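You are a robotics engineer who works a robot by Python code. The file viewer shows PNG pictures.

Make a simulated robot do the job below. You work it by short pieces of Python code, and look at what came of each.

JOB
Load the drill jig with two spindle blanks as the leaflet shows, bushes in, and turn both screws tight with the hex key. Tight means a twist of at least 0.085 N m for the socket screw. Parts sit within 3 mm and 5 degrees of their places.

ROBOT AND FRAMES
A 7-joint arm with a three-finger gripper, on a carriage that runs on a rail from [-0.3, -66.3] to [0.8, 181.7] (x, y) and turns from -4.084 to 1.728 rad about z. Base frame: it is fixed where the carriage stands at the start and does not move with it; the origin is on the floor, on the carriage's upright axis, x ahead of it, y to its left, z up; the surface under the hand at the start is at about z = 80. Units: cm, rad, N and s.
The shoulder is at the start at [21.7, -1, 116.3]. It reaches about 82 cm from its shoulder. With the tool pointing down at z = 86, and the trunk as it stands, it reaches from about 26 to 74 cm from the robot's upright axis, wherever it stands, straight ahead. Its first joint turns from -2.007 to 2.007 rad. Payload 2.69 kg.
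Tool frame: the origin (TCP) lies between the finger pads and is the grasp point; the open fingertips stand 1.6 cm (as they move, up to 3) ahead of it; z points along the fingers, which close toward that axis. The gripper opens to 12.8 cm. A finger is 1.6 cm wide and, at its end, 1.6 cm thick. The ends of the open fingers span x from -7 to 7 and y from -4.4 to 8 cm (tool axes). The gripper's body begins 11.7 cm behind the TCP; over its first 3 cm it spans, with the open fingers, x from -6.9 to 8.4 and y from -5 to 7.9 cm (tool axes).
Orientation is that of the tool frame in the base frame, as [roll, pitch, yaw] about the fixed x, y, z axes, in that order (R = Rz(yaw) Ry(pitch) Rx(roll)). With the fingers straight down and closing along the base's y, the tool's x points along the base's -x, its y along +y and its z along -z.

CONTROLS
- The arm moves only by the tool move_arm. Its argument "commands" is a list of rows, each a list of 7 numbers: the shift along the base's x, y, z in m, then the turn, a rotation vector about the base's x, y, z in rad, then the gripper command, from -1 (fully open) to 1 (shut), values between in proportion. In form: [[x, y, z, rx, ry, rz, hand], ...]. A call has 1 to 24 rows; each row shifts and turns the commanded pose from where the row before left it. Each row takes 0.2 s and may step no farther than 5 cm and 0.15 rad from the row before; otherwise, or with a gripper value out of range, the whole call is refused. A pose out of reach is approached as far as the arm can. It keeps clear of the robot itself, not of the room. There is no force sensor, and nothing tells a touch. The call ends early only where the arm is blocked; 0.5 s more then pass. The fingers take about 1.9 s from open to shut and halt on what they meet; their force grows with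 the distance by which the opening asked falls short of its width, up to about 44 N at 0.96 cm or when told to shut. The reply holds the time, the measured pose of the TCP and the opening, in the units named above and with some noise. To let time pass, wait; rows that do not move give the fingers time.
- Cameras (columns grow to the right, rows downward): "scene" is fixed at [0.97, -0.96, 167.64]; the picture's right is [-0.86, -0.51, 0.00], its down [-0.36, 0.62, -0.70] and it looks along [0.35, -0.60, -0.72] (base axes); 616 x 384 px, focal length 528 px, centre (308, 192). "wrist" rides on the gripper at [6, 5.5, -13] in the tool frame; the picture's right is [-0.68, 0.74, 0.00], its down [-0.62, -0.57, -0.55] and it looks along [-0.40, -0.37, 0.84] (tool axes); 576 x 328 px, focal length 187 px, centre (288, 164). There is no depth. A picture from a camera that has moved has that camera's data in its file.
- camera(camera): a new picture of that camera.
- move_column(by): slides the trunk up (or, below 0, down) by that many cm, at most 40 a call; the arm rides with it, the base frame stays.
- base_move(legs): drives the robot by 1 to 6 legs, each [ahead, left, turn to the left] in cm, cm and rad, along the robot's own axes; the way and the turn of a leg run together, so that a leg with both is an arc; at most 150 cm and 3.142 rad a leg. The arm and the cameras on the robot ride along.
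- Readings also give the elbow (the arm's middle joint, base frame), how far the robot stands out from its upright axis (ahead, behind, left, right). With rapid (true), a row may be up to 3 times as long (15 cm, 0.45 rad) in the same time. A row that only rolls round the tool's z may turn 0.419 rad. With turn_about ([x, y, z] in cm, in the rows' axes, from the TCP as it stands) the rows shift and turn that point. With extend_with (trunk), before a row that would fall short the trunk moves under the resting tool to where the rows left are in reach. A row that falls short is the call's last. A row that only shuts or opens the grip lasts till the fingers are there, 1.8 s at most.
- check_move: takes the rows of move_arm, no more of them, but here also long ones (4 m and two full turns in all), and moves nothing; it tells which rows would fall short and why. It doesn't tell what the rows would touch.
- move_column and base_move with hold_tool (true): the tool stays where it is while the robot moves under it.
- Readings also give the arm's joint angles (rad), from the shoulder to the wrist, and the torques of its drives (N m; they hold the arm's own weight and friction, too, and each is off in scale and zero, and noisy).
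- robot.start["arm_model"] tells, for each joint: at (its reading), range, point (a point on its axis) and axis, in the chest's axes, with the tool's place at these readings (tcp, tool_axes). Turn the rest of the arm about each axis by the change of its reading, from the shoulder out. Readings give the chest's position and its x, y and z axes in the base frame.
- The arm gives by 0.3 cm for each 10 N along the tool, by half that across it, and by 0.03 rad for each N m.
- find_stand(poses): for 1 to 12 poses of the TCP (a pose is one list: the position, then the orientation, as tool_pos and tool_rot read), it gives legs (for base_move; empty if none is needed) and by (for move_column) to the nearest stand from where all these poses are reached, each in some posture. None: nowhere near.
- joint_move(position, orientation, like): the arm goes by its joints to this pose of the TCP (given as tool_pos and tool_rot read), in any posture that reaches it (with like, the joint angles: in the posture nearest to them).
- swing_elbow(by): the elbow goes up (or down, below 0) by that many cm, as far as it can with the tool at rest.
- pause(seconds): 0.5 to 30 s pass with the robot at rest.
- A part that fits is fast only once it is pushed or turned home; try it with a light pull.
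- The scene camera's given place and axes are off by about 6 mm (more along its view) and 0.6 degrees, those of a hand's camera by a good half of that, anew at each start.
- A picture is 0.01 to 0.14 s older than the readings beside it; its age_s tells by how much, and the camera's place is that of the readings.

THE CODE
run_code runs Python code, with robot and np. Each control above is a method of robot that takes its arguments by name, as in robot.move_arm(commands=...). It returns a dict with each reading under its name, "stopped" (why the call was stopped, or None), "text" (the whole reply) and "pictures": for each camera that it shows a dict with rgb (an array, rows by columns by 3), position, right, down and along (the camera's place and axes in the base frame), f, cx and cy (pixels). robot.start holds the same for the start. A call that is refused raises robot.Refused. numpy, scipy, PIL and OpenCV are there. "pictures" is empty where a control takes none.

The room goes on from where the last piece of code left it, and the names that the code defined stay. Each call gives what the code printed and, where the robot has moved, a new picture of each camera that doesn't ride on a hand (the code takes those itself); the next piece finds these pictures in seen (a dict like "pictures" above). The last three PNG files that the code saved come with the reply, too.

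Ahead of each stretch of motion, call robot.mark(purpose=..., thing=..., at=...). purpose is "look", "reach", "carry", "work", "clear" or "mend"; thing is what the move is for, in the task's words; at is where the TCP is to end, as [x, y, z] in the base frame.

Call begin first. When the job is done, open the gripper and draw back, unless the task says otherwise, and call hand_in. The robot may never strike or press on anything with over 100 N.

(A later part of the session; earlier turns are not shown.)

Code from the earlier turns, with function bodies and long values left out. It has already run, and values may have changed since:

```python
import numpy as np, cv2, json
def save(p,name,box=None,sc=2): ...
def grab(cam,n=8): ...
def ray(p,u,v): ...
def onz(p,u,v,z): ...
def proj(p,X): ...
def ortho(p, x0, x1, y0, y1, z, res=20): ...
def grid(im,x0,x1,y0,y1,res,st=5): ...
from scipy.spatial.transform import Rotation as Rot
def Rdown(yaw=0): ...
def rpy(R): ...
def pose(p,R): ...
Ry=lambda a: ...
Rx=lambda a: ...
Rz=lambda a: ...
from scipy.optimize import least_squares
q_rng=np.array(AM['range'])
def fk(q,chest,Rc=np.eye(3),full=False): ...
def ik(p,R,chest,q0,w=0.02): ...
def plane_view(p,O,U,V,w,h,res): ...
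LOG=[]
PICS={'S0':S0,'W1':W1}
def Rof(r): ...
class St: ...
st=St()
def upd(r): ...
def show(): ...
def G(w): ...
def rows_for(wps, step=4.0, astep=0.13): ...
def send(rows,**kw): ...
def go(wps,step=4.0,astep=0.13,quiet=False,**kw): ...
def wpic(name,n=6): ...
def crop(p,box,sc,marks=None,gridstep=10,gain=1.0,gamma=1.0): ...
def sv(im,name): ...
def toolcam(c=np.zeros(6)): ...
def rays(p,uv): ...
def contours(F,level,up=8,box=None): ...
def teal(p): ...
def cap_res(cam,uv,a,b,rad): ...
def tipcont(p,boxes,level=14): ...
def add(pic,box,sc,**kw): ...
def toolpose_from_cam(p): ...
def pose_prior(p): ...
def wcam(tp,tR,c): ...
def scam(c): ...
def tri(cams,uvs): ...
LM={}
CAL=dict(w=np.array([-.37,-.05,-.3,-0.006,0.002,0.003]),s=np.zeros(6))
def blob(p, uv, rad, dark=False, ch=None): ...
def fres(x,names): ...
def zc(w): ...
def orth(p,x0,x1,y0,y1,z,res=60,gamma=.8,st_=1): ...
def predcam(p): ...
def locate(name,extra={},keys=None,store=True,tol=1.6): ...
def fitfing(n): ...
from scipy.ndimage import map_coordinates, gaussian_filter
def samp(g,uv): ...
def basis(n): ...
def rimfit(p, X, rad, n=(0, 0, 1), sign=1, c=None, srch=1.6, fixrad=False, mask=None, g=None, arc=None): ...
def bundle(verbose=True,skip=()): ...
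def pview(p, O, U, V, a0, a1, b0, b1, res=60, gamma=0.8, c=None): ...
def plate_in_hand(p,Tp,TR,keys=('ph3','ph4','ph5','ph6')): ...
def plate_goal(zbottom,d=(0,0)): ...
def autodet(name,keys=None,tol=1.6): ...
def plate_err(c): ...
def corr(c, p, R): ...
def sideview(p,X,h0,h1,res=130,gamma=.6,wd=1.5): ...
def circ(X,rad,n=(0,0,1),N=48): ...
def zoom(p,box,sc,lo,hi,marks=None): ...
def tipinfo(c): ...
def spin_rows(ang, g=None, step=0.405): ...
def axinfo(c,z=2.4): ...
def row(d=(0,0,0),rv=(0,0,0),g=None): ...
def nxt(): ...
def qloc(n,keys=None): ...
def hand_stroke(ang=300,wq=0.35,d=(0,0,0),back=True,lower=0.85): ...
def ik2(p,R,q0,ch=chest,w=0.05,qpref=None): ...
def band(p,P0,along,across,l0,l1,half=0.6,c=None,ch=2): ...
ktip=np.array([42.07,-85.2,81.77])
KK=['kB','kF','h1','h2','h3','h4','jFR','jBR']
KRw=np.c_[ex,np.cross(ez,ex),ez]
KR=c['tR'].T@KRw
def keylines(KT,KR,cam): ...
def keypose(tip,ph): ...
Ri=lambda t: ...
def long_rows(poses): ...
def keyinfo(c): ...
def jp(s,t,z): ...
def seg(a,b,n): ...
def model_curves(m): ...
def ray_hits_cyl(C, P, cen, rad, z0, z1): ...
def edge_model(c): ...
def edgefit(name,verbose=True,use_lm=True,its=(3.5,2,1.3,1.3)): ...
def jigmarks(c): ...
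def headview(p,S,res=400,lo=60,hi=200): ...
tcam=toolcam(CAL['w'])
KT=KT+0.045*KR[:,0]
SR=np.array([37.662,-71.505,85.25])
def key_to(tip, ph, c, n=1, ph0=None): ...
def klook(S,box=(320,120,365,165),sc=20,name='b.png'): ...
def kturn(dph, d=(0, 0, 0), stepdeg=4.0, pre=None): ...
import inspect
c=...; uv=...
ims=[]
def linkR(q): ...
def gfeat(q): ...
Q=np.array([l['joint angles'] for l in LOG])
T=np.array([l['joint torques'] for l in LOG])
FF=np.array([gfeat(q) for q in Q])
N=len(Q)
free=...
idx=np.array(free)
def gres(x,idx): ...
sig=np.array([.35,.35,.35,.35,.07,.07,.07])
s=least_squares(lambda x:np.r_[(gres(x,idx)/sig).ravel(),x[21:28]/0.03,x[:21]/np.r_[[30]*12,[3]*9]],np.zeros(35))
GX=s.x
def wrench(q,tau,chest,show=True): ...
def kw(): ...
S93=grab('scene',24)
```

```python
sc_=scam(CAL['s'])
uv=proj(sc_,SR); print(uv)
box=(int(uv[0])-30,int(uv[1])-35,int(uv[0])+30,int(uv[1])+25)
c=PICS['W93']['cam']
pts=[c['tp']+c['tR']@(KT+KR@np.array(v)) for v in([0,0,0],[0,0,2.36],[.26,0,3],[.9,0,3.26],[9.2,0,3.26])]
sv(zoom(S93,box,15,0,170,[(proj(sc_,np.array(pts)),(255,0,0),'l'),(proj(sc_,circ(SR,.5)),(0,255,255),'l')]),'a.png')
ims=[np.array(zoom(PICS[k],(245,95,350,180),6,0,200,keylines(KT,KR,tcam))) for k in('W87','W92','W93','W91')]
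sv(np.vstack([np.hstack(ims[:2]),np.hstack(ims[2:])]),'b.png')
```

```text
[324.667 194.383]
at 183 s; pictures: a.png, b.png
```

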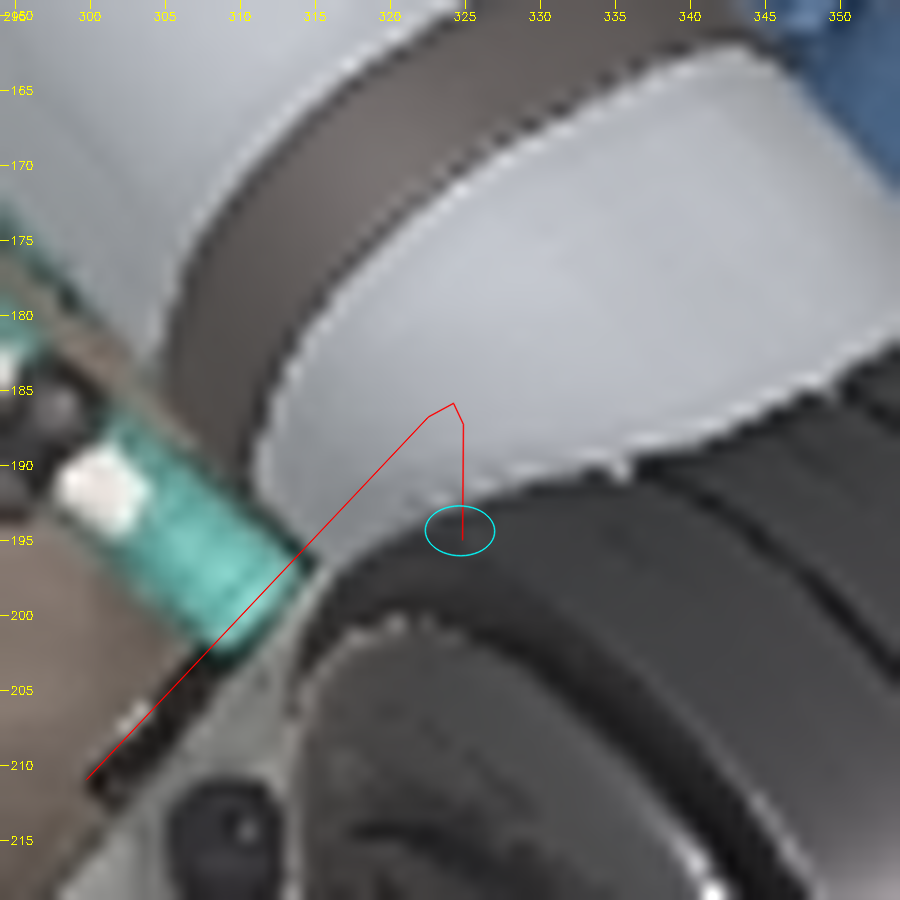

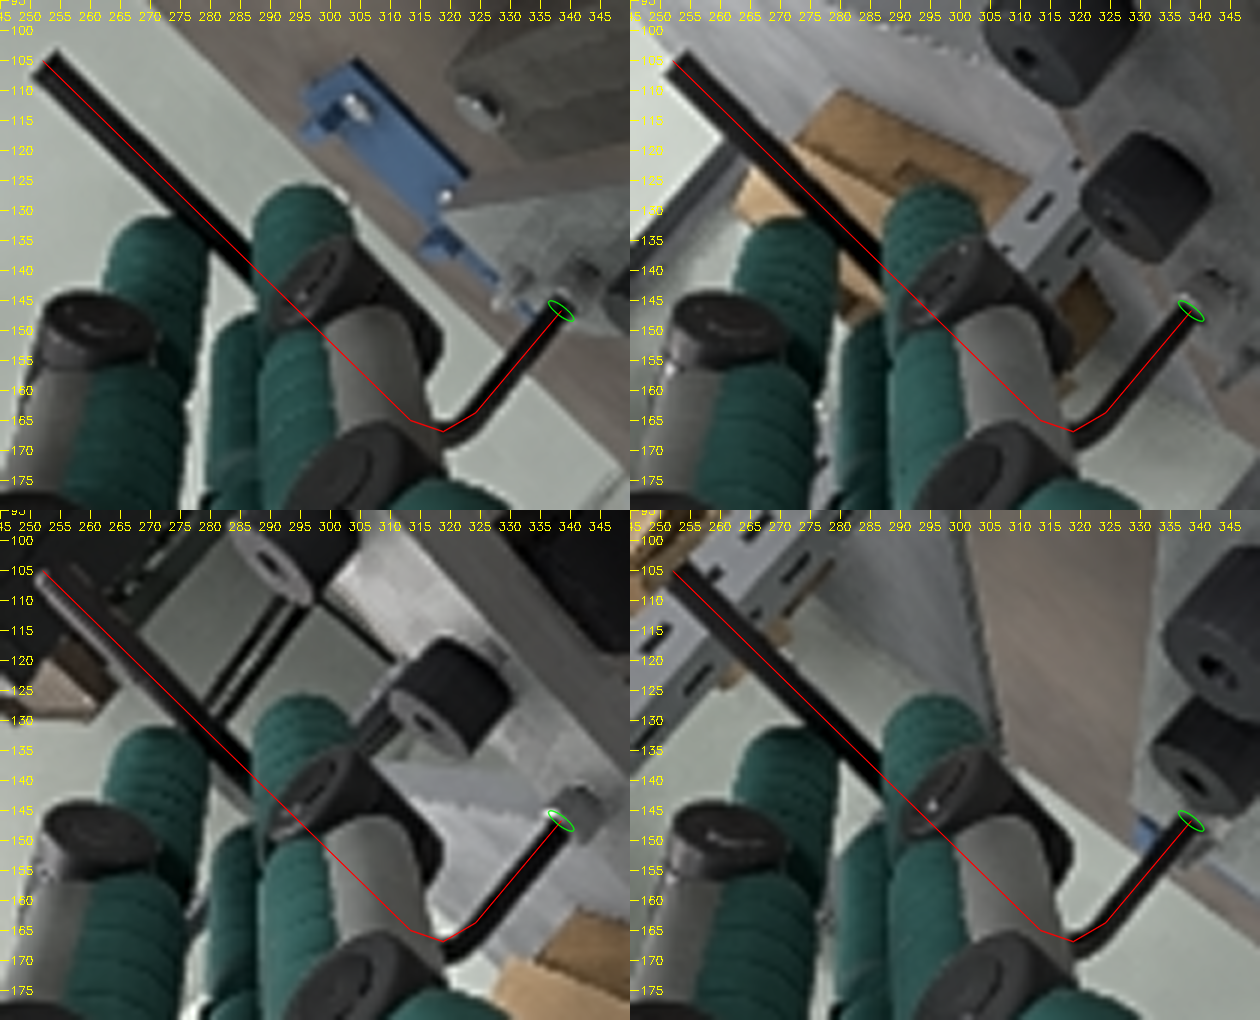

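```python
def kcenter():
    L=3.26;rb=.9;P=[];Tg=[];nm=[]
    for s_ in np.arange(.5,2.36,.15): P.append([0,0,s_]);Tg.append([0,0,1]);nm.append('s%d'%(s_>1.4))
    for a in np.radians(np.arange(5,58,7)): P.append([rb-rb*np.cos(a),0,L-rb+rb*np.sin(a)]);Tg.append([np.sin(a),0,np.cos(a)]);nm.append('b%d'%(a>.5))
    for s_ in np.arange(6.7,8.95,.15): P.append([s_,0,L]);Tg.append([1,0,0]);nm.append('l%d'%(s_>7.8))
    return np.array(P),np.array(Tg),np.array(nm)
KP,KTG,KNM=kcenter()
def kedges(p):
    g=p['rgbf'].mean(2); X=KT+KP@KR.T; uv=proj(tcam,X); tg=proj(tcam,X+.01*KTG@KR.T)-uv; tg/=np.linalg.norm(tg,axis=1)[:,None]; n=np.c_[-tg[:,1],tg[:,0]]
    ts=np.linspace(-5,5,101); pr=samp(g,uv[:,None]+ts[None,:,None]*n[:,None]); d=np.gradient(pr,ts,axis=1)
    a=ts[5:45][d[:,5:45].argmin(1)]; b=ts[56:96][d[:,56:96].argmax(1)]
    ue=proj(tcam,KT+KR@np.array([9.2,0,3.26])); te=ue-proj(tcam,KT+KR@np.array([9.1,0,3.26])); te/=np.linalg.norm(te)
    pe=np.mean([samp(g,ue+ts[:,None]*te+o*np.array([-te[1],te[0]])) for o in(-1,0,1)],0); e=ts[np.gradient(pe).argmax()]
    return a,b,e,uv,n
for k in ('W86','W87','W88','W90','W91','W92','W93'):
    a,b,e,uv,n=kedges(PICS[k]); print(k,{m:(round(float(np.median(a[KNM==m])),2),round(float(np.median(b[KNM==m])),2)) for m in ('s0','s1','b0','b1','l0','l1')},round(e,2))
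print({m:np.round(n[KNM==m].mean(0),2) for m in ('s0','s1','b0','b1','l0','l1')})
ims=[np.array(zoom(PICS[k],(310,135,350,175),15,0,200,keylines(KT,KR,tcam))) for k in('W87','W93')]
im2=[np.array(zoom(PICS[k],(245,98,285,138),15,0,200,keylines(KT,KR,tcam))) for k in('W87','W93')]
sv(np.vstack([np.hstack(ims),np.hstack(im2)]),'b.png')
```

```text
W86 {'s0': (-2.05, 2.3), 's1': (-2.4, 2.1), 'b0': (-2.65, 1.65), 'b1': (-3.2, 1.75), 'l0': (-3.2, 2.75), 'l1': (-3.2, 2.8)} -0.2
W87 {'s0': (-2.0, 2.4), 's1': (-2.4, 2.0), 'b0': (-2.65, 1.7), 'b1': (-3.0, 1.75), 'l0': (-3.2, 2.7), 'l1': (-3.2, 2.8)} -0.3
W88 {'s0': (-2.05, 2.4), 's1': (-2.3, 2.1), 'b0': (-2.65, 1.7), 'b1': (-3.0, 1.65), 'l0': (-3.15, 2.7), 'l1': (-3.2, 2.9)} -0.3
W90 {'s0': (-2.1, 2.25), 's1': (-2.4, 2.0), 'b0': (-2.65, 1.65), 'b1': (-3.1, 1.6), 'l0': (-3.0, 2.8), 'l1': (-3.0, 3.0)} -0.5
W91 {'s0': (-2.15, 2.2), 's1': (-2.4, 2.0), 'b0': (-2.7, 1.65), 'b1': (-3.3, 1.6), 'l0': (-3.0, 2.6), 'l1': (-3.0, 2.7)} 5.0
W92 {'s0': (-2.25, 2.25), 's1': (-2.5, 1.9), 'b0': (-2.9, 1.75), 'b1': (-3.25, 1.55), 'l0': (-2.9, 2.75), 'l1': (-3.0, 2.9)} -0.3
W93 {'s0': (-3.05, 1.3), 's1': (-3.2, 1.2), 'b0': (-3.3, 0.95), 'b1': (-4.1, 0.7), 'l0': (-2.5, 3.25), 'l1': (-1.7, 3.2)} -1.1
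{'s0': array([-0.77, -0.64]), 's1': array([-0.77, -0.64]), 'b0': array([-0.58, -0.8 ]), 'b1': array([-0.14, -0.98]), 'l0': array([ 0.7 , -0.71]), 'l1': array([ 0.7 , -0.71])}
at 183 s; pictures: b.png
```

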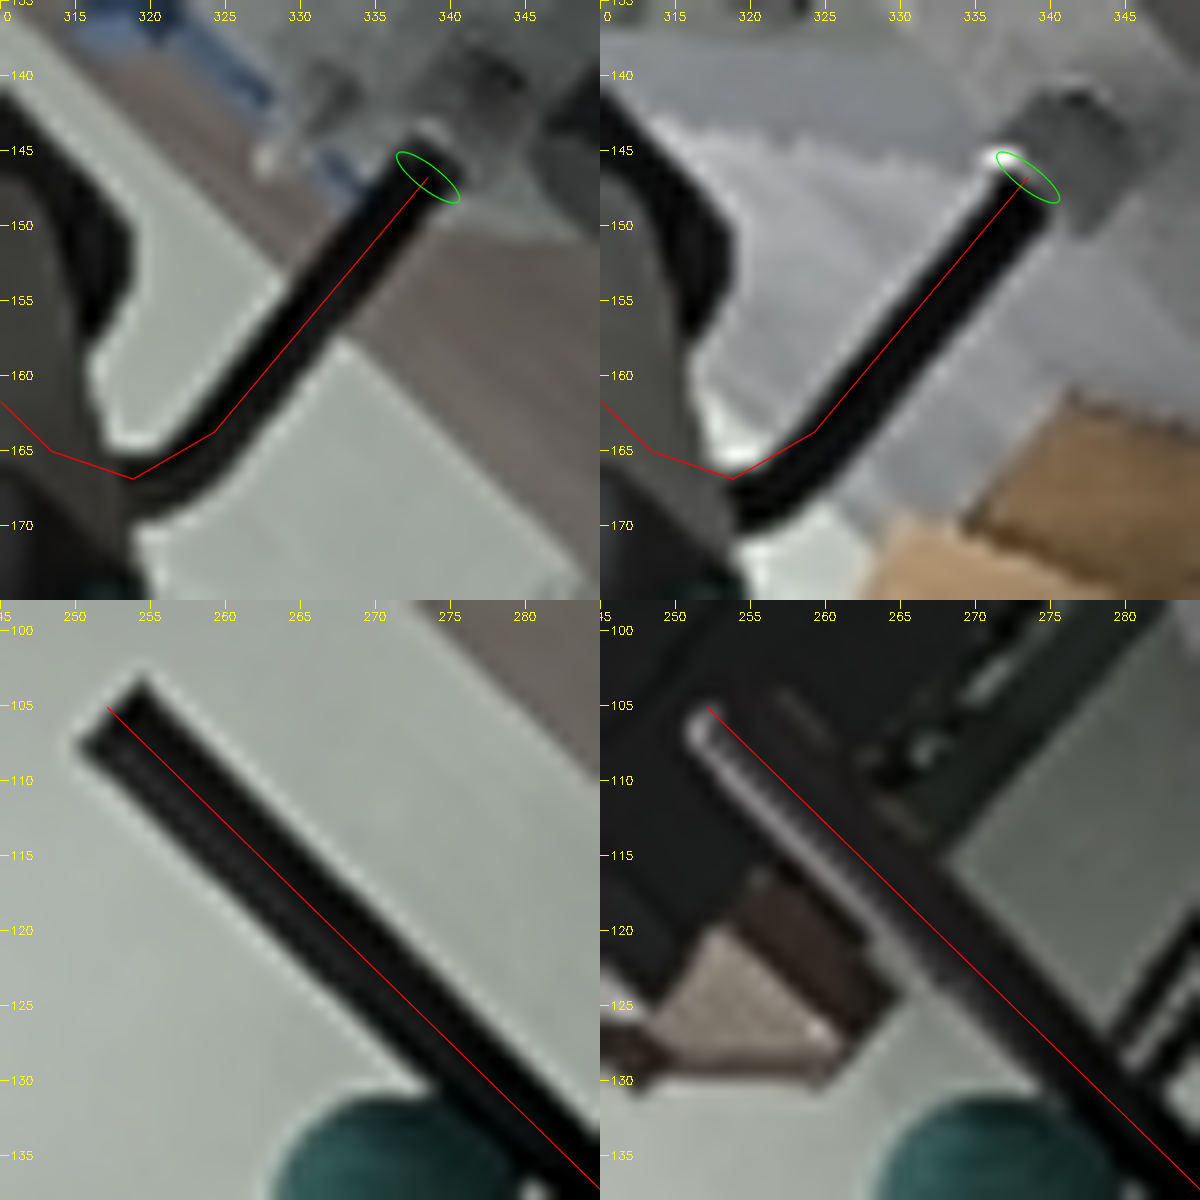

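```python
ks_=('W85','W86','W87','W88','W90','W91','W92','W93')
ims=[np.array(zoom(PICS[k],(329,136,349,156),15,0,170,keylines(KT,KR,tcam)[1:])) for k in ks_]
sv(np.vstack([np.hstack(ims[:4]),np.hstack(ims[4:])]),'b.png')
u0=proj(tcam,KT);ax=u0-proj(tcam,KT+KR[:,2]*.1);ax/=np.linalg.norm(ax);nn=np.array([-ax[1],ax[0]]);print(u0,ax,nn)
ts=np.arange(-2,7.1,.5);print('   ',ts)
for k in ks_:
    g=PICS[k]['rgbf'].mean(2);o=1.0 if k=='W93' else 0
    print(k,np.round(np.mean([samp(g,u0+ts[:,None]*ax+(o+e)*nn) for e in(-.5,0,.5)],0)).astype(int))
```

```text
[338.529 146.838] [ 0.643 -0.766] [0.766 0.643]
    [-2.  -1.5 -1.  -0.5  0.   0.5  1.   1.5  2.   2.5  3.   3.5  4.   4.5  5.   5.5  6.   6.5  7. ]
W85 [47 43 38 37 44 63 84 91 89 88 88 88 88 89 89 90 90 90 91]
W86 [18 18 16 16 25 45 61 58 51 50 53 55 58 71 85 81 65 60 79]
W87 [ 6  7  6  3  4 12 18 26 50 73 72 60 56 55 50 45 42 38 36]
W88 [ 5  3  2  5 18 43 73 89 82 69 65 67 66 60 53 47 47 45 34]
W90 [11  9  6  7 26 66 97 94 73 59 52 46 42 41 40 40 38 32 25]
W91 [12 11  9  9 22 50 70 65 53 46 44 46 47 43 40 42 46 48 48]
W92 [11  8  5  7 24 59 86 80 62 53 52 54 55 53 49 44 41 37 31]
W93 [ 4  4 15 39 61 68 64 61 61 61 60 59 58 54 50 46 41 45 67]
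at 183 s; pictures: b.png
```

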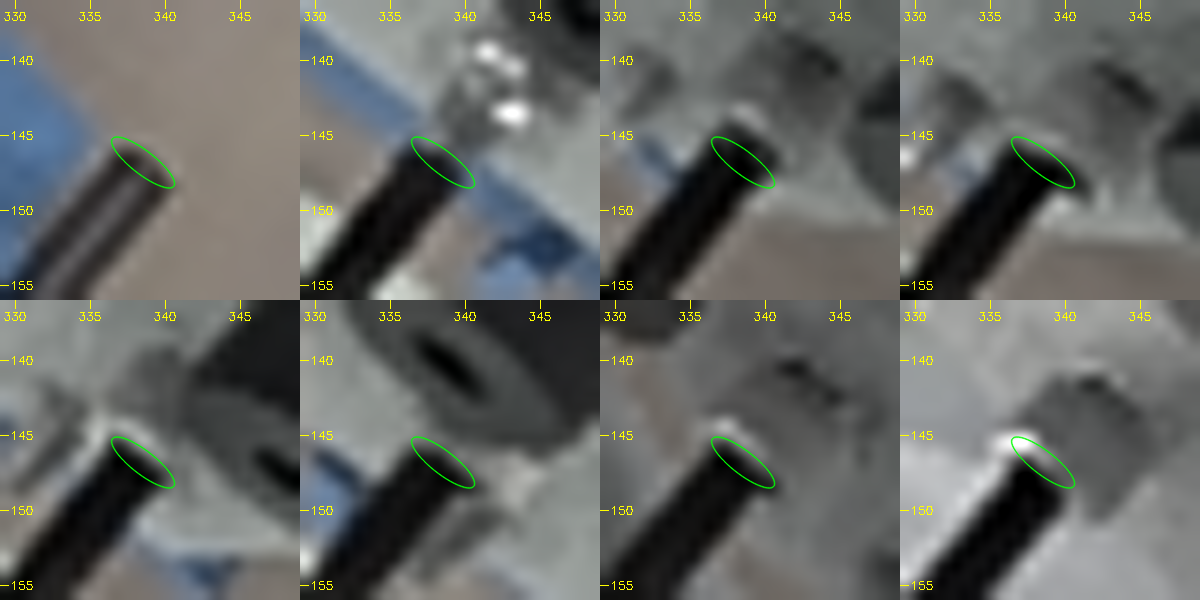

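```python
def kprof(p,P,Tg,KT=KT,KR=KR):
    g=p['rgbf'].mean(2); X=KT+P@KR.T; uv=proj(tcam,X); tg=proj(tcam,X+.01*Tg@KR.T)-uv; tg/=np.linalg.norm(tg,axis=1)[:,None]; n=np.c_[-tg[:,1],tg[:,0]]
    ts=np.linspace(-5,5,501); pr=np.mean([map_coordinates(g,(uv[:,None]+ts[None,:,None]*n[:,None]+o*tg[:,None]-.5).transpose(2,0,1)[::-1],order=3) for o in np.linspace(-1,1,7)],0); d=np.gradient(pr,ts,axis=1)
    a=ts[25:225][d[:,25:225].argmin(1)]; b=ts[276:476][d[:,276:476].argmax(1)]
    return a,b,uv,n
hs=np.arange(.3,2.7,.2);P=np.c_[0*hs,0*hs,hs];Tg=np.tile([0,0,1.],(len(hs),1))
np.set_printoptions(linewidth=200)
print('   ',hs)
for k in ('W82','W83','W84','W85','W86','W87','W88','W90','W91','W92','W93'):
    a,b,uv,n=kprof(PICS[k],P,Tg); print(k,np.round((a+b)/2,2),np.round(np.median(b-a),2),PICS[k]['w'])
ls=np.arange(6.2,9.0,.25);P=np.c_[ls,0*ls,0*ls+3.26];Tg=np.tile([1,0,0.],(len(ls),1));print(ls)
for k in ('W83','W84','W85','W86','W87','W88','W90','W91','W92','W93'):
    a,b,uv,n=kprof(PICS[k],P,Tg); print(k,np.round((a+b)/2,2),np.round(np.median(b-a),2))
ims=[np.array(zoom(PICS[k],(245,95,350,180),6,0,200,keylines(KT,KR,tcam))) for k in('W82','W83','W84','W85')]
sv(np.vstack([np.hstack(ims[:2]),np.hstack(ims[2:])]),'b.png')
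print({k:LM[k] for k in KK}, ktip, KRw)
```

```text
[0.3 0.5 0.7 0.9 1.1 1.3 1.5 1.7 1.9 2.1 2.3 2.5 2.7]
W82 [ 0.82  0.73  0.84  0.89 -0.38 -1.26 -1.22 -1.22 -1.2   0.38 -0.98  0.13 -1.18] 3.84 1.97
W83 [-0.5  -0.6  -0.71 -0.49 -0.3   1.99 -1.72 -0.6  -0.46 -0.41 -0.94 -1.02  0.42] 5.02 1.42
W84 [-0.38 -0.49 -0.72 -0.54 -0.5   0.81 -0.01 -0.5  -0.48 -1.68 -1.57 -0.99 -0.37] 4.76 1.21
W85 [-0.43 -0.47 -0.5  -0.44 -0.5  -0.62 -0.74 -0.58 -0.61 -0.81 -0.83 -0.88 -0.44] 4.54 1.21
W86 [ 0.22  0.18  0.16  0.16  0.05 -0.03 -0.04 -0.12 -0.19 -0.22 -0.24 -0.29 -0.04] 4.4 1.21
W87 [ 0.43  0.26  0.22  0.19  0.19  0.15  0.04 -0.02 -0.17 -0.18 -0.24 -0.28 -0.02] 4.38 1.21
W88 [ 0.29  0.26  0.22  0.17  0.02 -0.01  0.04 -0.03 -0.17 -0.14 -0.23 -0.28 -0.02] 4.4 1.21
W90 [ 0.22  0.12  0.12  0.05 -0.01 -0.04 -0.03 -0.12 -0.18 -0.21 -0.23 -0.28 -0.03] 4.38 1.21
W91 [ 0.15  0.11  0.13  0.06 -0.04 -0.07 -0.08 -0.14 -0.21 -0.24 -0.29 -0.32 -0.1 ] 4.4 1.21
W92 [ 0.06  0.03  0.06  0.02 -0.1  -0.15 -0.23 -0.29 -0.29 -0.35 -0.41 -0.41 -0.18] 4.5 1.21
W93 [-0.87 -0.82 -0.86 -0.9  -0.91 -0.85 -0.88 -0.93 -0.99 -1.01 -1.05 -1.02 -0.77] 4.28 1.21
[6.2  6.45 6.7  6.95 7.2  7.45 7.7  7.95 8.2  8.45 8.7  8.95]
W83 [ 0.01  0.08  0.19  0.14 -0.75 -0.13 -0.02 -0.02 -0.05 -0.03  0.02 -0.11] 5.84
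W84 [-0.51 -0.67 -0.54 -0.53 -0.62 -0.47 -0.4  -0.38 -0.5  -0.45 -0.47 -0.4 ] 5.31
W85 [-0.48 -0.49 -0.56 -0.54 -0.55 -0.49 -0.46 -0.51 -0.52 -0.5  -0.45 -0.43] 5.21
W86 [-0.27 -0.3  -0.32 -0.38 -0.25 -0.25 -0.21 -0.25 -0.22 -0.23 -0.19 -0.19] 5.99
W87 [-0.14 -0.24 -0.26 -0.22 -0.24 -0.25 -0.28 -0.25 -0.25 -0.23 -0.21 -0.22] 5.95
W88 [-0.1  -0.15 -0.27 -0.27 -0.21 -0.21 -0.16 -0.18 -0.15 -0.12 -0.09 -0.1 ] 5.89
W90 [-0.07 -0.09 -0.12 -0.08 -0.07 -0.14 -0.11 -0.08 -0.04  0.01  0.03  0.04] 5.95
W91 [-0.11 -0.11 -0.21 -0.2  -0.14 -0.17 -0.04 -0.21 -0.16 -0.01 -0.08  0.06] 5.63
W92 [-0.11 -0.08 -0.24 -0.07  0.02 -0.04 -0.02 -0.06 -0.04 -0.03 -0.03  0.02] 5.79
W93 [0.2  0.12 0.18 0.31 0.36 0.66 0.78 0.68 0.63 1.36 0.87 0.96] 5.3
{'kB': array([ 38.568, -85.529,  80.847]), 'kF': array([ 34.568, -85.499,  80.851]), 'h1': array([ 53.641, -76.831,  82.512]), 'h2': array([ 53.621, -80.624,  82.515]), 'h3': array([ 53.602, -84.421,  82.513]), 'h4': array([ 53.592, -88.216,  82.512]), 'jFR': array([ 35.217, -76.024,  82.254]), 'jBR': array([ 40.033, -76.032,  82.239])} [ 42.07 -85.2   81.77] [[-1.    -0.    -0.005]
 [ 0.005  0.    -1.   ]
 [ 0.    -1.     0.   ]]
at 183 s; pictures: b.png
```

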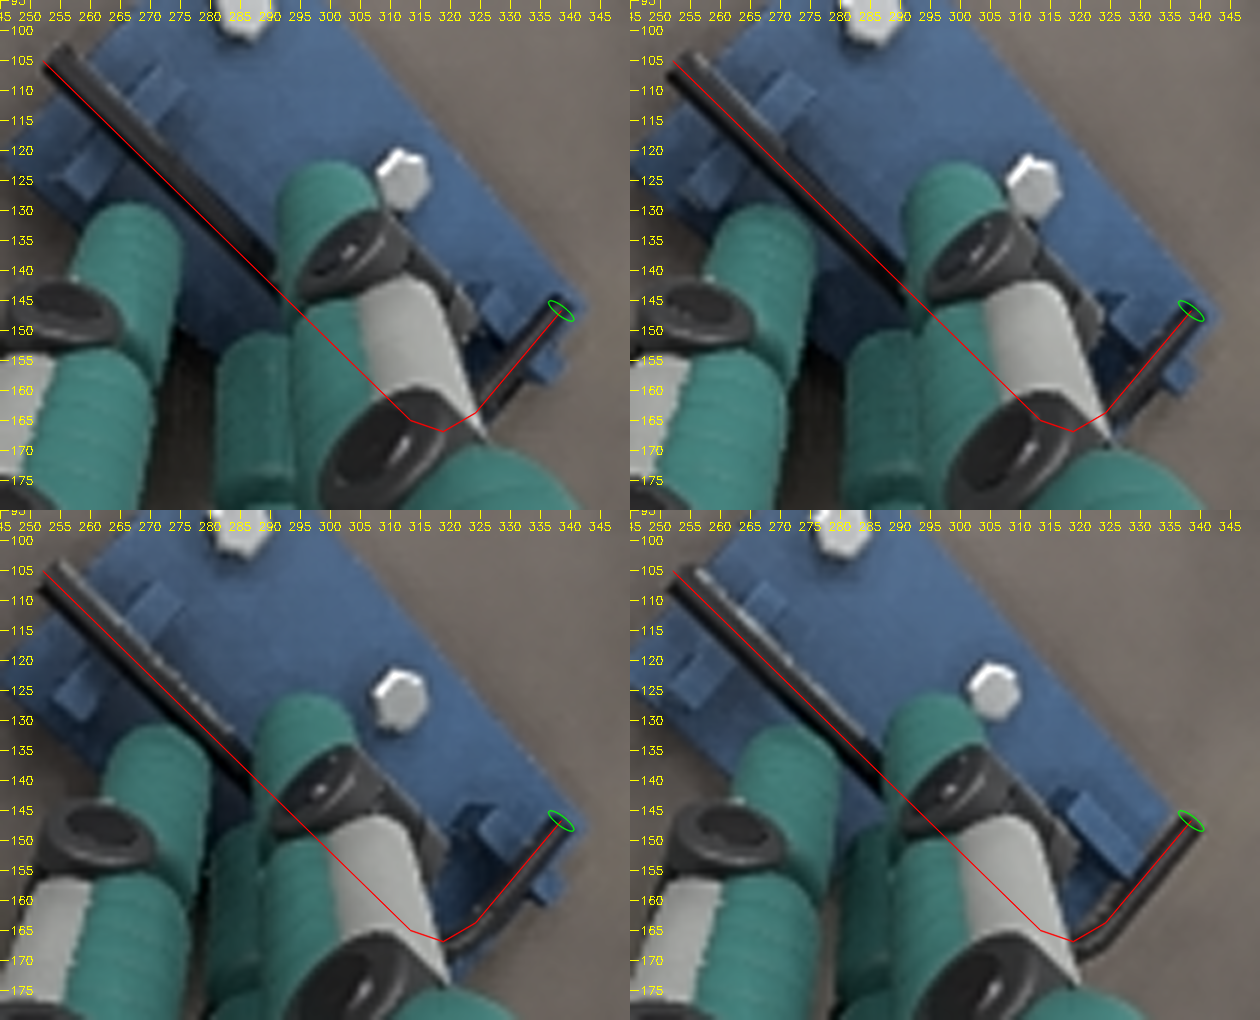

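```python
KT0,KR0=KT.copy(),KR.copy(); KC0=KT0+KR0@np.array([4.75,0,3.26]); print('grip point',KC0)
hs=np.arange(.5,2.35,.2); ls=np.arange(6.7,8.9,.25)
PS=np.r_[np.c_[0*hs,0*hs,hs],np.c_[ls,0*ls,0*ls+3.26]];TS=np.r_[np.tile([0,0,1.],(len(hs),1)),np.tile([1,0,0.],(len(ls),1))]
aa=np.radians([30,38,46,54]); PB=np.c_[.9-.9*np.cos(aa),0*aa,2.36+.9*np.sin(aa)];TB=np.c_[np.sin(aa),0*aa,np.cos(aa)]
def kmeas(p):
    a,b,uv,n=kprof(p,PS,TS,KT0,KR0); m=dict(q=uv+((a+b)/2)[:,None]*n,n=n,wd=b-a)
    a,b,uv,n=kprof(p,PB,TB,KT0,KR0); m.update(qb=uv+((a+b)/2)[:,None]*n,nb=n,ob=(a+b)/2)
    g=p['rgbf'].mean(2); ts=np.linspace(-2.5,2.5,251)
    for key,P0,ax in(('tip',[0,0,0],[0,0,-1]),('end',[9.2,0,3.26],[1,0,0])):
        ue=proj(tcam,KT0+KR0@np.array(P0)); te=proj(tcam,KT0+KR0@(np.array(P0)+.1*np.array(ax)))-ue; te/=np.linalg.norm(te); nn=np.array([-te[1],te[0]])
        j=0 if key=='tip' else len(PS)-1; ue=ue+((m['q'][j]-ue)@nn)*nn
        pe=np.mean([map_coordinates(g,(ue+ts[:,None]*te+o*nn-.5).T[::-1],order=3) for o in(-.7,0,.7)],0); m[key]=(ue+ts[np.gradient(pe).argmax()]*te,te)
    return m
def kmodel(x):
    R=Rot.from_rotvec(x[3:6]).as_matrix()@KR0; C=KC0+x[:3]; return C-R@np.array([4.75,0,3.26+x[6]]),R
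def kres(x,m,tip=True,end=True,bend=None):
    T_,R=kmodel(x); dl=np.array([0,0,x[6]]); P=PS+(PS[:,:1]>1)*dl
    r=((proj(tcam,T_+P@R.T)-m['q'])*m['n']).sum(1)/0.08
    okw=np.abs(m['wd']-np.where(PS[:,0]>1,5.92,4.4))<0.3; r=list(r*okw)
    if tip: r.append((((proj(tcam,circ(T_,.25,R[:,2]))-m['tip'][0])@m['tip'][1]).max()-0.1)/.15)
    if end: r.append(((proj(tcam,circ(T_+R@np.array([9.2+x[7],0,3.26+x[6]]),.25,R[:,0]))-m['end'][0])@m['end'][1]).max()/.15)
    if bend is not None: r+=list((((proj(tcam,T_+(PB+dl)@R.T)-m['qb'])*m['nb']).sum(1)-bend)/.12)
    return np.array(r)
ms=[kmeas(PICS[k]) for k in('W86','W87')]
pr=np.array([.15,.02,.15,.05,.02,.004,.04,.05])
s=least_squares(lambda x:np.r_[kres(x,ms[0]),kres(x,ms[1],tip=False),x/pr],np.zeros(8),x_scale=pr);KX=s.x
print(np.round(KX,4),'sd',np.round(np.sqrt(np.diag(np.linalg.inv(s.jac.T@s.jac))),3),'res',np.round(s.fun,1))
T1,R1=kmodel(KX); print('tip',T1,'shift in key axes',KR0.T@(T1-KT0),'short dir',R1[:,2]); ry=(KT0-tcam['position']);ry/=np.linalg.norm(ry);print('depth shift',(T1-KT0)@ry)
for k in ('W88','W90','W91','W92','W93'):
    c=PICS[k]['cam'];print(k,c['tp']+c['tR']@T1-SR,'cmd',PICS[k]['cp']+PICS[k]['cR']@T1-SR)
```

```text
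grip point [0.003 0.356 2.531]
[-0.016 -0.002 -0.077  0.057 -0.002  0.001  0.037 -0.018] sd [0.038 0.016 0.05  0.008 0.01  0.003 0.023 0.036] res [ 0.9  0.5 -0.2  0.5  0.8  0.3  0.6  0.8  0.4  0.   0.7  1.5 -0.1 -0.  -0.5  0.1 -0.3 -0.1 -0.6 -0.4 -0.  -0.1 -0.3 -0.6 -1.3 -1.4 -0.7 -0.7  0.5 -0.1  0.  -0.  -0.5 -0.2 -0.   0.4  0.1  0.1 -0.1
 -0.3  0.1 -0.1 -0.1 -0.5  1.1 -0.1  0.3  0.9 -0.4]
tip [-4.764  3.182  4.146] shift in key axes [-0.023  0.112  0.015] short dir [ 0.    -0.856 -0.517]
depth shift 0.09773877431899224
W88 [-0.093 -0.146  0.087] cmd [-0.068 -0.046 -0.075]
W90 [ 0.062 -0.085  0.074] cmd [ 0.006 -0.015 -0.005]
W91 [-0.135 -0.061  0.061] cmd [-0.106 -0.022 -0.005]
W92 [-0.069  0.028  0.078] cmd [-0.073 -0.03  -0.045]
W93 [-0.207  0.08  -0.047] cmd [-0.115 -0.025 -0.255]
at 183 s; pictures: none, as the robot has not moved
```

```python
KT,KR=T1.copy(),R1.copy()
BEND=np.mean([((proj(tcam,T1+(PB+[0,0,KX[6]])@R1.T)-m['qb'])*m['nb']).sum(1) for m in ms],0); print(BEND)
def inhand(p,tip=False):
    m=kmeas(p); pr=np.array([.05,.015,.03,.012,.02,.02])
    s=least_squares(lambda d:np.r_[kres(KX+np.r_[d,0,0],m,tip=tip,end=True,bend=BEND),d/pr],np.zeros(6),x_scale=pr,loss='soft_l1')
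    return kmodel(KX+np.r_[s.x,0,0])+(s.x,)
def klook(S,box=(320,125,360,165),sc=20,name='b.png',n=None):
    if n is None: n=nxt(); p=wpic(n,12)
    p=PICS[n]; c=edgefit(n,verbose=False); Tk,Rk,dx=inhand(p); t=c['tp']+c['tR']@Tk; Rw=c['tR']@Rk
    ph=np.degrees(np.arctan2(-Rw[1,0],-Rw[0,0])); tcmd=p['cp']+p['cR']@KT
    v=t-c['position'];v[2]=0;v/=np.linalg.norm(v);e=t-S; tp0,tR0=pose_prior(p)
    print(n,'tip-S',e,'(depth %.3f lat %.3f)'%(e@v,e@np.cross([0,0,1],v)),'cmd-S',tcmd-S,'read-S',tp0+tR0@Tk-S,'\n    lean',Rw[:2,2],'phi %.2f'%ph,'rot-cmd',np.round(Rot.from_matrix(c['tR']@p['cR'].T).as_rotvec()*1000,1),'inhand tip',KR.T@(Tk-KT),'rot',np.round(KR.T@dx[3:]*1000),'w',p['w'],'q',p['q'])
    if name: sv(zoom(p,box,sc,10,180,keylines(Tk,Rk,tcam)+[(proj(c,circ(S,.5)),(0,255,255),'l')]),name)
    return p,c,t,ph
for k in('W87','W88','W90','W91','W92','W93'): klook(SR,n=k,name=None)
p_,R_=keypose(SR+[0,0,.16],-95)
go([(st.cp+[0,0,.3],None,None,1),(p_,R_,None,2)],quiet=True)
r=klook(SR);kw()
```

```text
[ 0.119  0.122  0.065 -0.691]
W87 tip-S [ 0.073 -0.11   0.204] (depth 0.130 lat 0.026) cmd-S [ 0.002 -0.026  0.245] read-S [ 0.16  -0.129  0.1  ] 
    lean [0.01 0.06] phi -9.85 rot-cmd [ 3.2 -3.9  2.7] inhand tip [-0.004  0.017  0.007] rot [ 4.  1. -2.] w 1.21 q [-0.997  1.215  0.733  2.468 -2.009  1.283  1.281]
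W88 tip-S [-0.087 -0.157  0.095] (depth 0.113 lat -0.140) cmd-S [-0.068 -0.046 -0.075] read-S [-0.033 -0.018  0.005] 
    lean [0.004 0.062] phi -10.12 rot-cmd [-2.2 -8.7 -1.5] inhand tip [-0.008  0.01   0.008] rot [-0.  2. -2.] w 1.21 q [-1.087  1.323  0.766  2.407 -2.011  1.288  1.253]
W90 tip-S [ 0.08  -0.104  0.078] (depth 0.120 lat 0.052) cmd-S [ 0.006 -0.015 -0.005] read-S [0.106 0.011 0.049] 
    lean [0.009 0.052] phi -18.17 rot-cmd [  1.4 -10.4   0.6] inhand tip [-0.023  0.013  0.003] rot [-5.  2. -5.] w 1.21 q [-1.049  1.255  0.791  2.26  -1.784  1.292  1.115]
W91 tip-S [-0.12  -0.05   0.076] (depth 0.067 lat -0.112) cmd-S [-0.106 -0.022 -0.005] read-S [-0.123  0.019  0.007] 
    lean [0.04  0.049] phi -39.85 rot-cmd [-1.4  0.5 -2.9] inhand tip [-0.004 -0.017  0.016] rot [0. 4. 4.] w 1.21 q [-0.826  1.025  0.887  1.909 -1.395  1.517  0.808]
W92 tip-S [-0.05   0.022  0.082] (depth 0.009 lat -0.054) cmd-S [-0.073 -0.03  -0.045] read-S [-0.098 -0.01  -0.   ] 
    lean [0.047 0.031] phi -64.42 rot-cmd [ -3.  -13.5   2.2] inhand tip [-0.014 -0.015  0.004] rot [5. 4. 6.] w 1.21 q [-0.536  0.81   1.019  1.524 -1.23   1.897  0.585]
W93 tip-S [-0.194 -0.051  0.043] (depth 0.196 lat -0.044) cmd-S [-0.115 -0.025 -0.255] read-S [-0.136  0.025 -0.078] 
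    lean [0.068 0.022] phi -94.70 rot-cmd [-9.8  6.  -1.1] inhand tip [-0.13  -0.019  0.09 ] rot [-1. 21.  3.] w 1.21 q [-0.113  0.513  1.187  1.126 -1.223  2.423  0.405]
W94 tip-S [-0.034 -0.159  0.169] (depth 0.105 lat 0.125) cmd-S [0.   0.   0.16] read-S [-0.035 -0.155  0.07 ] 
    lean [-0.009  0.014] phi -94.50 rot-cmd [-0.3 -3.8  0.5] inhand tip [-0.102 -0.06   0.063] rot [-6. 14.  8.] w 1.21 q [-0.188  0.621  1.124  1.176 -1.157  2.314  0.454]
    force on key [ 1.1 -0.5 -1.5] Mz -0.259 +- [0.7  0.33 0.61 0.11] res [ 0.52 -0.87  0.2   0.12 -0.23  0.19 -0.11]
at 184 s; pictures: scene, b.png
```

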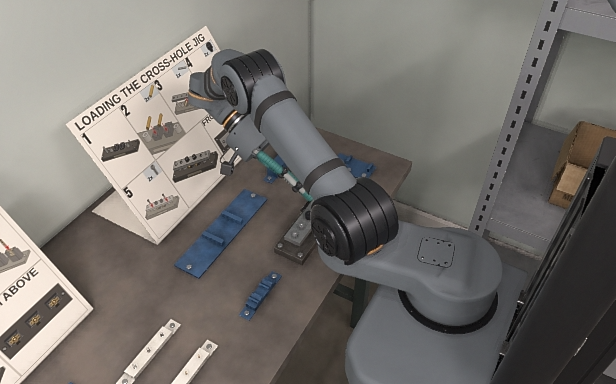

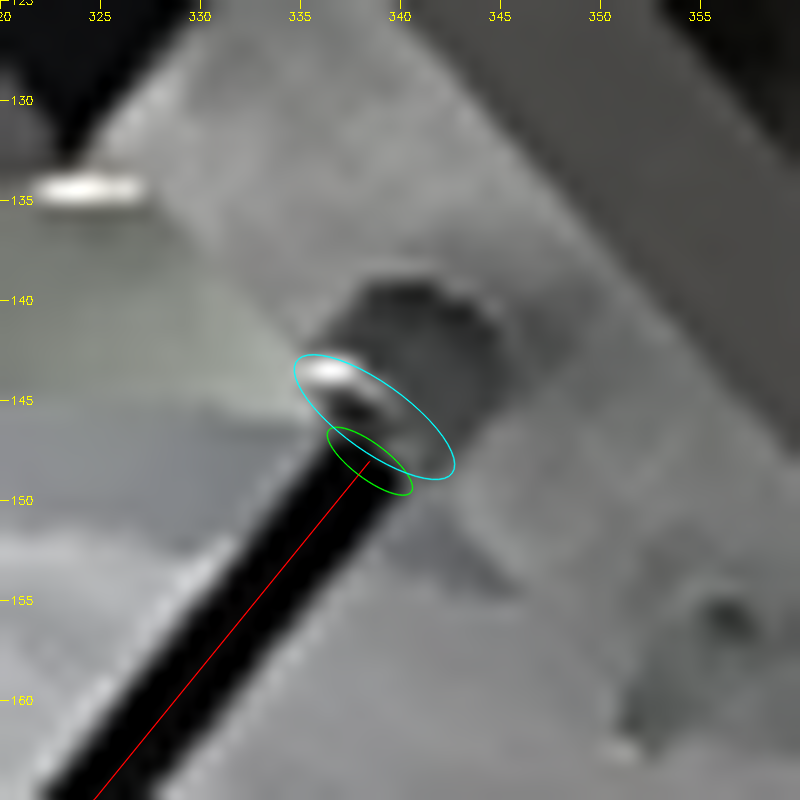

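```python
def rebase(p,tip=True):
    global KT,KR,KX
    Tk,Rk,dx=inhand(p,tip=tip); KX=KX+np.r_[dx,0,0]; KT,KR=kmodel(KX); print('rebased',KT,np.round(KX,3))
rebase(PICS['W94'],tip=False)
p,c,t,ph=klook(SR,n='W94',name=None)
cp,cR=key_to(SR+[0,0,.13],-95,c)
go([(cp,cR,None,2)],quiet=True)
p,c,t,ph=klook(SR,name='a.png');kw()
```

```text
rebased [-4.865  3.16   4.061] [-0.073 -0.    -0.076  0.05  -0.016  0.009  0.038 -0.018]
W94 tip-S [-0.033 -0.16   0.168] (depth 0.105 lat 0.126) cmd-S [ 0.051 -0.106  0.223] read-S [-0.035 -0.156  0.069] 
    lean [-0.01   0.014] phi -94.54 rot-cmd [-0.3 -3.8  0.5] inhand tip [-0.001 -0.    -0.001] rot [-1. -0. -1.] w 1.21 q [-0.188  0.621  1.124  1.176 -1.157  2.314  0.454]
W95 tip-S [ 0.034 -0.061  0.132] (depth -0.002 lat 0.070) cmd-S [0.085 0.053 0.184] read-S [ 0.078 -0.072  0.055] 
    lean [-0.005  0.006] phi -94.98 rot-cmd [-7.3 -8.4  1.4] inhand tip [-0.     0.001 -0.006] rot [-1. -1. -0.] w 1.21 q [-0.171  0.602  1.131  1.166 -1.162  2.335  0.44 ]
    force on key [ 1.  -0.5 -1.1] Mz -0.172 +- [0.71 0.33 0.61 0.11] res [ 0.49 -0.34 -0.38  0.68 -0.08  0.18 -0.09]
at 185 s; pictures: scene, a.png
```

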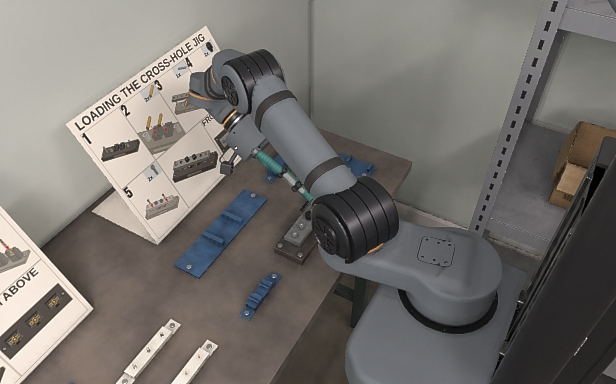

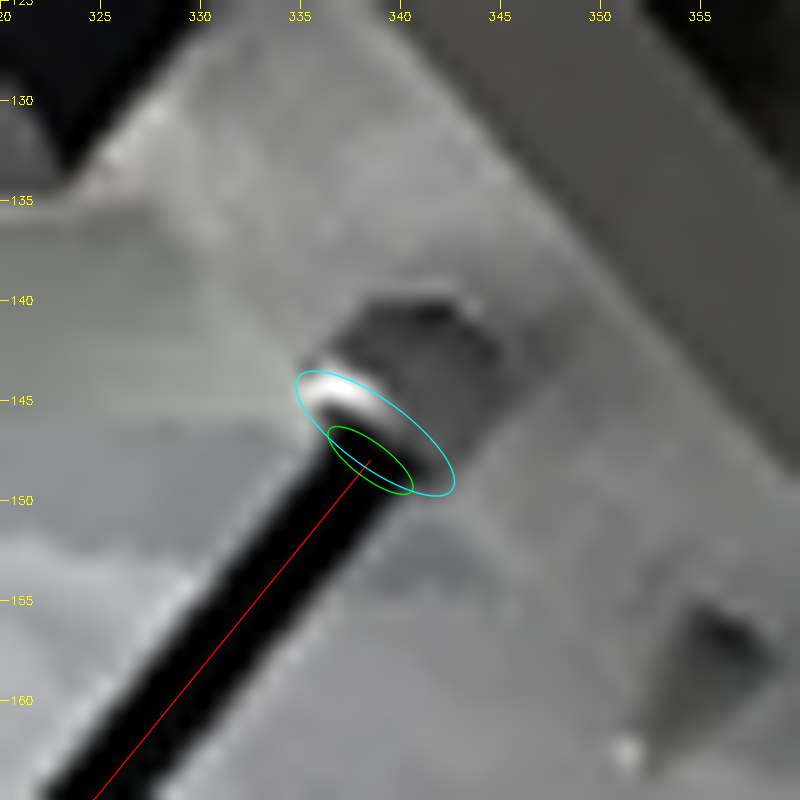

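```python
def kpath(S,items):
    # items: (offset of the tip from S, phi, rows); straight steps of the tip, turning about the upright
    t0=st.cp+st.cR@KT; R0=st.cR; wps=[]
    for off,ph,n in items:
        t1=np.array(S)+off; R1=keypose(t1,ph)[1]; rv=Rot.from_matrix(R1@R0.T).as_rotvec()
        for i in range(1,n+1):
            R=Rot.from_rotvec(rv*i/n).as_matrix()@R0; wps.append((t0+(t1-t0)*i/n-R@KT,R,None))
        t0,R0=t1,R1
    return go(wps,4,0.149,quiet=True)
kpath(SR,[((.05,.04,-.03),-96,1),((.03,0,-.11),-100,2),((.03,0,-.12),-126,9)])
p,c,t,ph=klook(SR);kw()
```

```text
W96 tip-S [ 0.053  0.032 -0.097] (depth -0.050 lat -0.035) cmd-S [ 0.03  0.   -0.12] read-S [ 0.125 -0.01  -0.136] 
    lean [-0.01   0.006] phi -125.59 rot-cmd [-6.  -3.1 -2.7] inhand tip [ 0.036 -0.064 -0.023] rot [-6. -3. 10.] w 1.21 q [ 0.15   0.469  1.229  0.948 -1.101  2.67   0.463]
    force on key [1.4 0.5 1.2] Mz -0.106 +- [0.71 0.47 0.79 0.11] res [ 0.67  0.39  0.65 -0.12 -0.4  -0.37 -0.16]
at 187 s; pictures: scene, b.png
```

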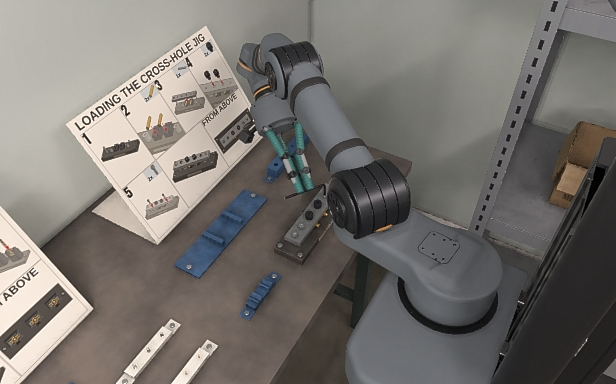

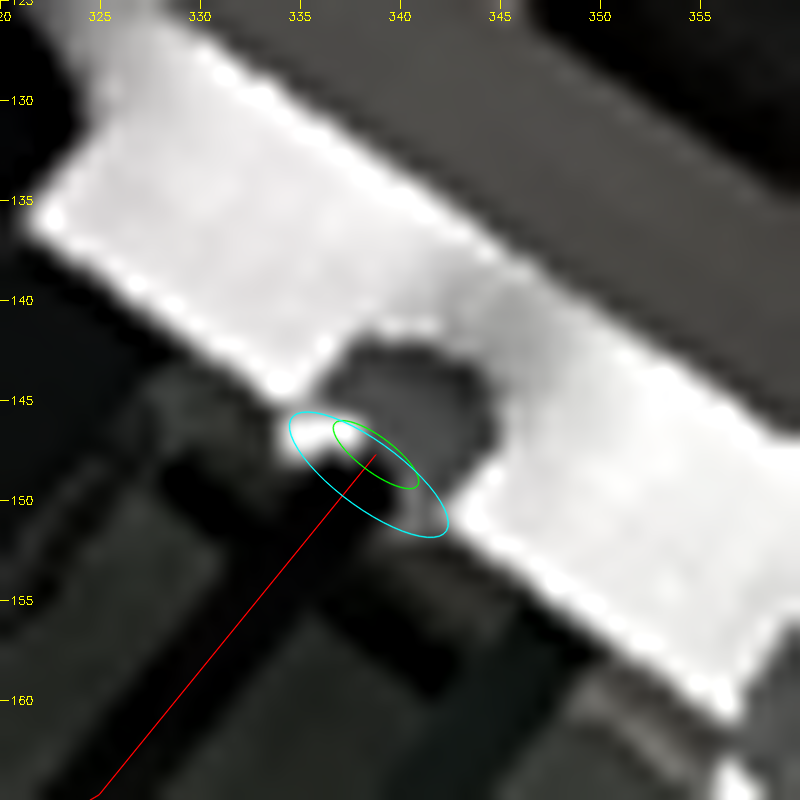

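```python
print(q_rng)
ps=[keypose(SR+[0,0,-.3],a) for a in range(-135,-256,-10)]
rr=robot.check_move(commands=long_rows(ps)); print(rr['text'])
kpath(SR,[((.02,0,-.30),-140,4),((.01,0,-.32),-165,5)])
p,c,t,ph=klook(SR);kw()
```

```text
[[-1.955  1.955]
 [-2.356  2.356]
 [-0.314  2.705]
 [ 0.035  2.566]
 [-2.862  2.862]
 [-2.862  2.862]
 [-3.002  3.002]]
every row is in reach
W97 tip-S [ 0.033  0.002 -0.166] (depth -0.023 lat -0.023) cmd-S [ 0.01 -0.   -0.32] read-S [ 0.096 -0.011 -0.237] 
    lean [0.019 0.008] phi -163.02 rot-cmd [ 5.3  8.  -6.6] inhand tip [ 0.014 -0.232  0.036] rot [-10.  15.  41.] w 1.21 q [ 0.168  0.806  1.239  0.96  -0.672  2.515  0.869]
    force on key [1.5 0.3 3. ] Mz -0.326 +- [0.43 0.61 0.73 0.12] res [-0.19  0.17  0.53  0.38 -0.73 -1.04 -0.23]
at 190 s; pictures: scene, b.png
```

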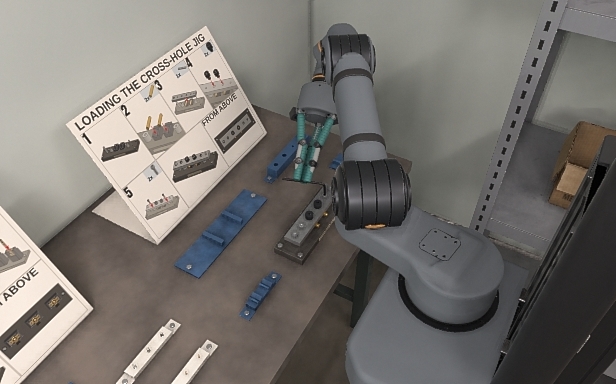

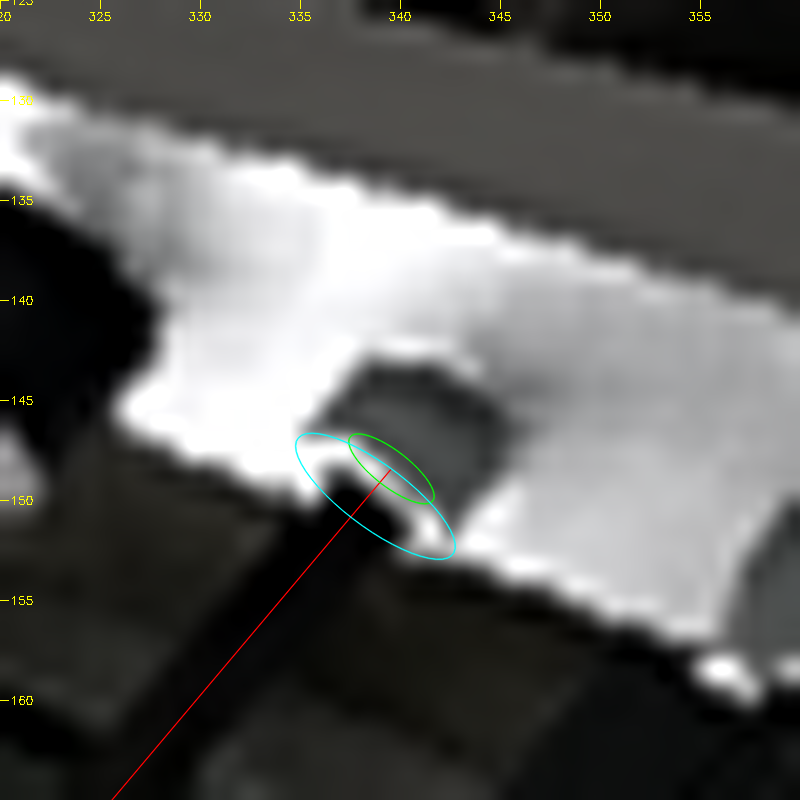

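```python
ims=[np.array(zoom(PICS[k],(245,95,350,180),6,0,hi,keylines(KT,KR,tcam))) for k,hi in(('W95',200),('W96',70),('W97',70))]
S97=grab('scene',16);c=PICS['W97']['cam']
def kpts(c): return np.array([c['tp']+c['tR']@(KT+KR@np.array(v)) for v in([0,0,0],[0,0,2.4],[.26,0,3.04],[.9,0,3.3],[9.2,0,3.3])])
ims.append(np.array(zoom(S97,(275,165,345,221),9,0,170,[(proj(sc_,kpts(c)),(255,0,0),'l')])))
ims=[np.pad(a,((0,510-a.shape[0]),(0,630-a.shape[1]),(0,0))) for a in ims]
sv(np.vstack([np.hstack(ims[:2]),np.hstack(ims[2:])]),'b.png')
for k in('W95','W96','W97'):
    m=kmeas(PICS[k]); print(k,np.round(kres(KX,m,tip=False,bend=BEND)*.08,2),np.round(m['wd'],1))
```

```text
W95 [-0.    0.    0.01  0.03 -0.06 -0.02  0.07  0.03 -0.04 -0.01  0.    0.    0.   -0.   -0.   -0.   -0.   -0.   -0.    0.02 -0.02  0.02  0.1  -0.62] [4.4 4.3 4.3 4.4 4.5 4.4 4.5 4.4 4.4 4.2 5.3 5.1 5.5 4.1 4.2 4.1 3.7 3.8 3.8]
W96 [ 0.07  0.   -0.18  0.    0.05  0.06  0.08  0.06 -0.01 -0.03 -0.   -0.   -0.   -0.   -0.   -0.   -0.   -0.   -0.   -0.17 -0.08 -0.12 -0.03 -0.33] [4.4 4.1 4.5 4.7 4.6 4.5 4.6 4.7 4.7 4.5 4.1 4.6 3.3 3.4 3.5 3.6 3.5 3.4 3.6]
W97 [ 0.   -0.   -0.   -0.    0.87  0.85  0.81  0.    0.   -0.   -0.   -0.51 -0.43 -0.47 -0.   -0.63 -0.73 -0.   -0.   -0.38  0.28  0.24  0.25 -1.33] [6.3 2.  2.7 2.5 4.6 4.7 4.7 4.7 4.9 8.8 5.5 5.6 5.8 5.8 5.6 5.7 5.9 5.5 5.3]
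at 190 s; pictures: b.png
```

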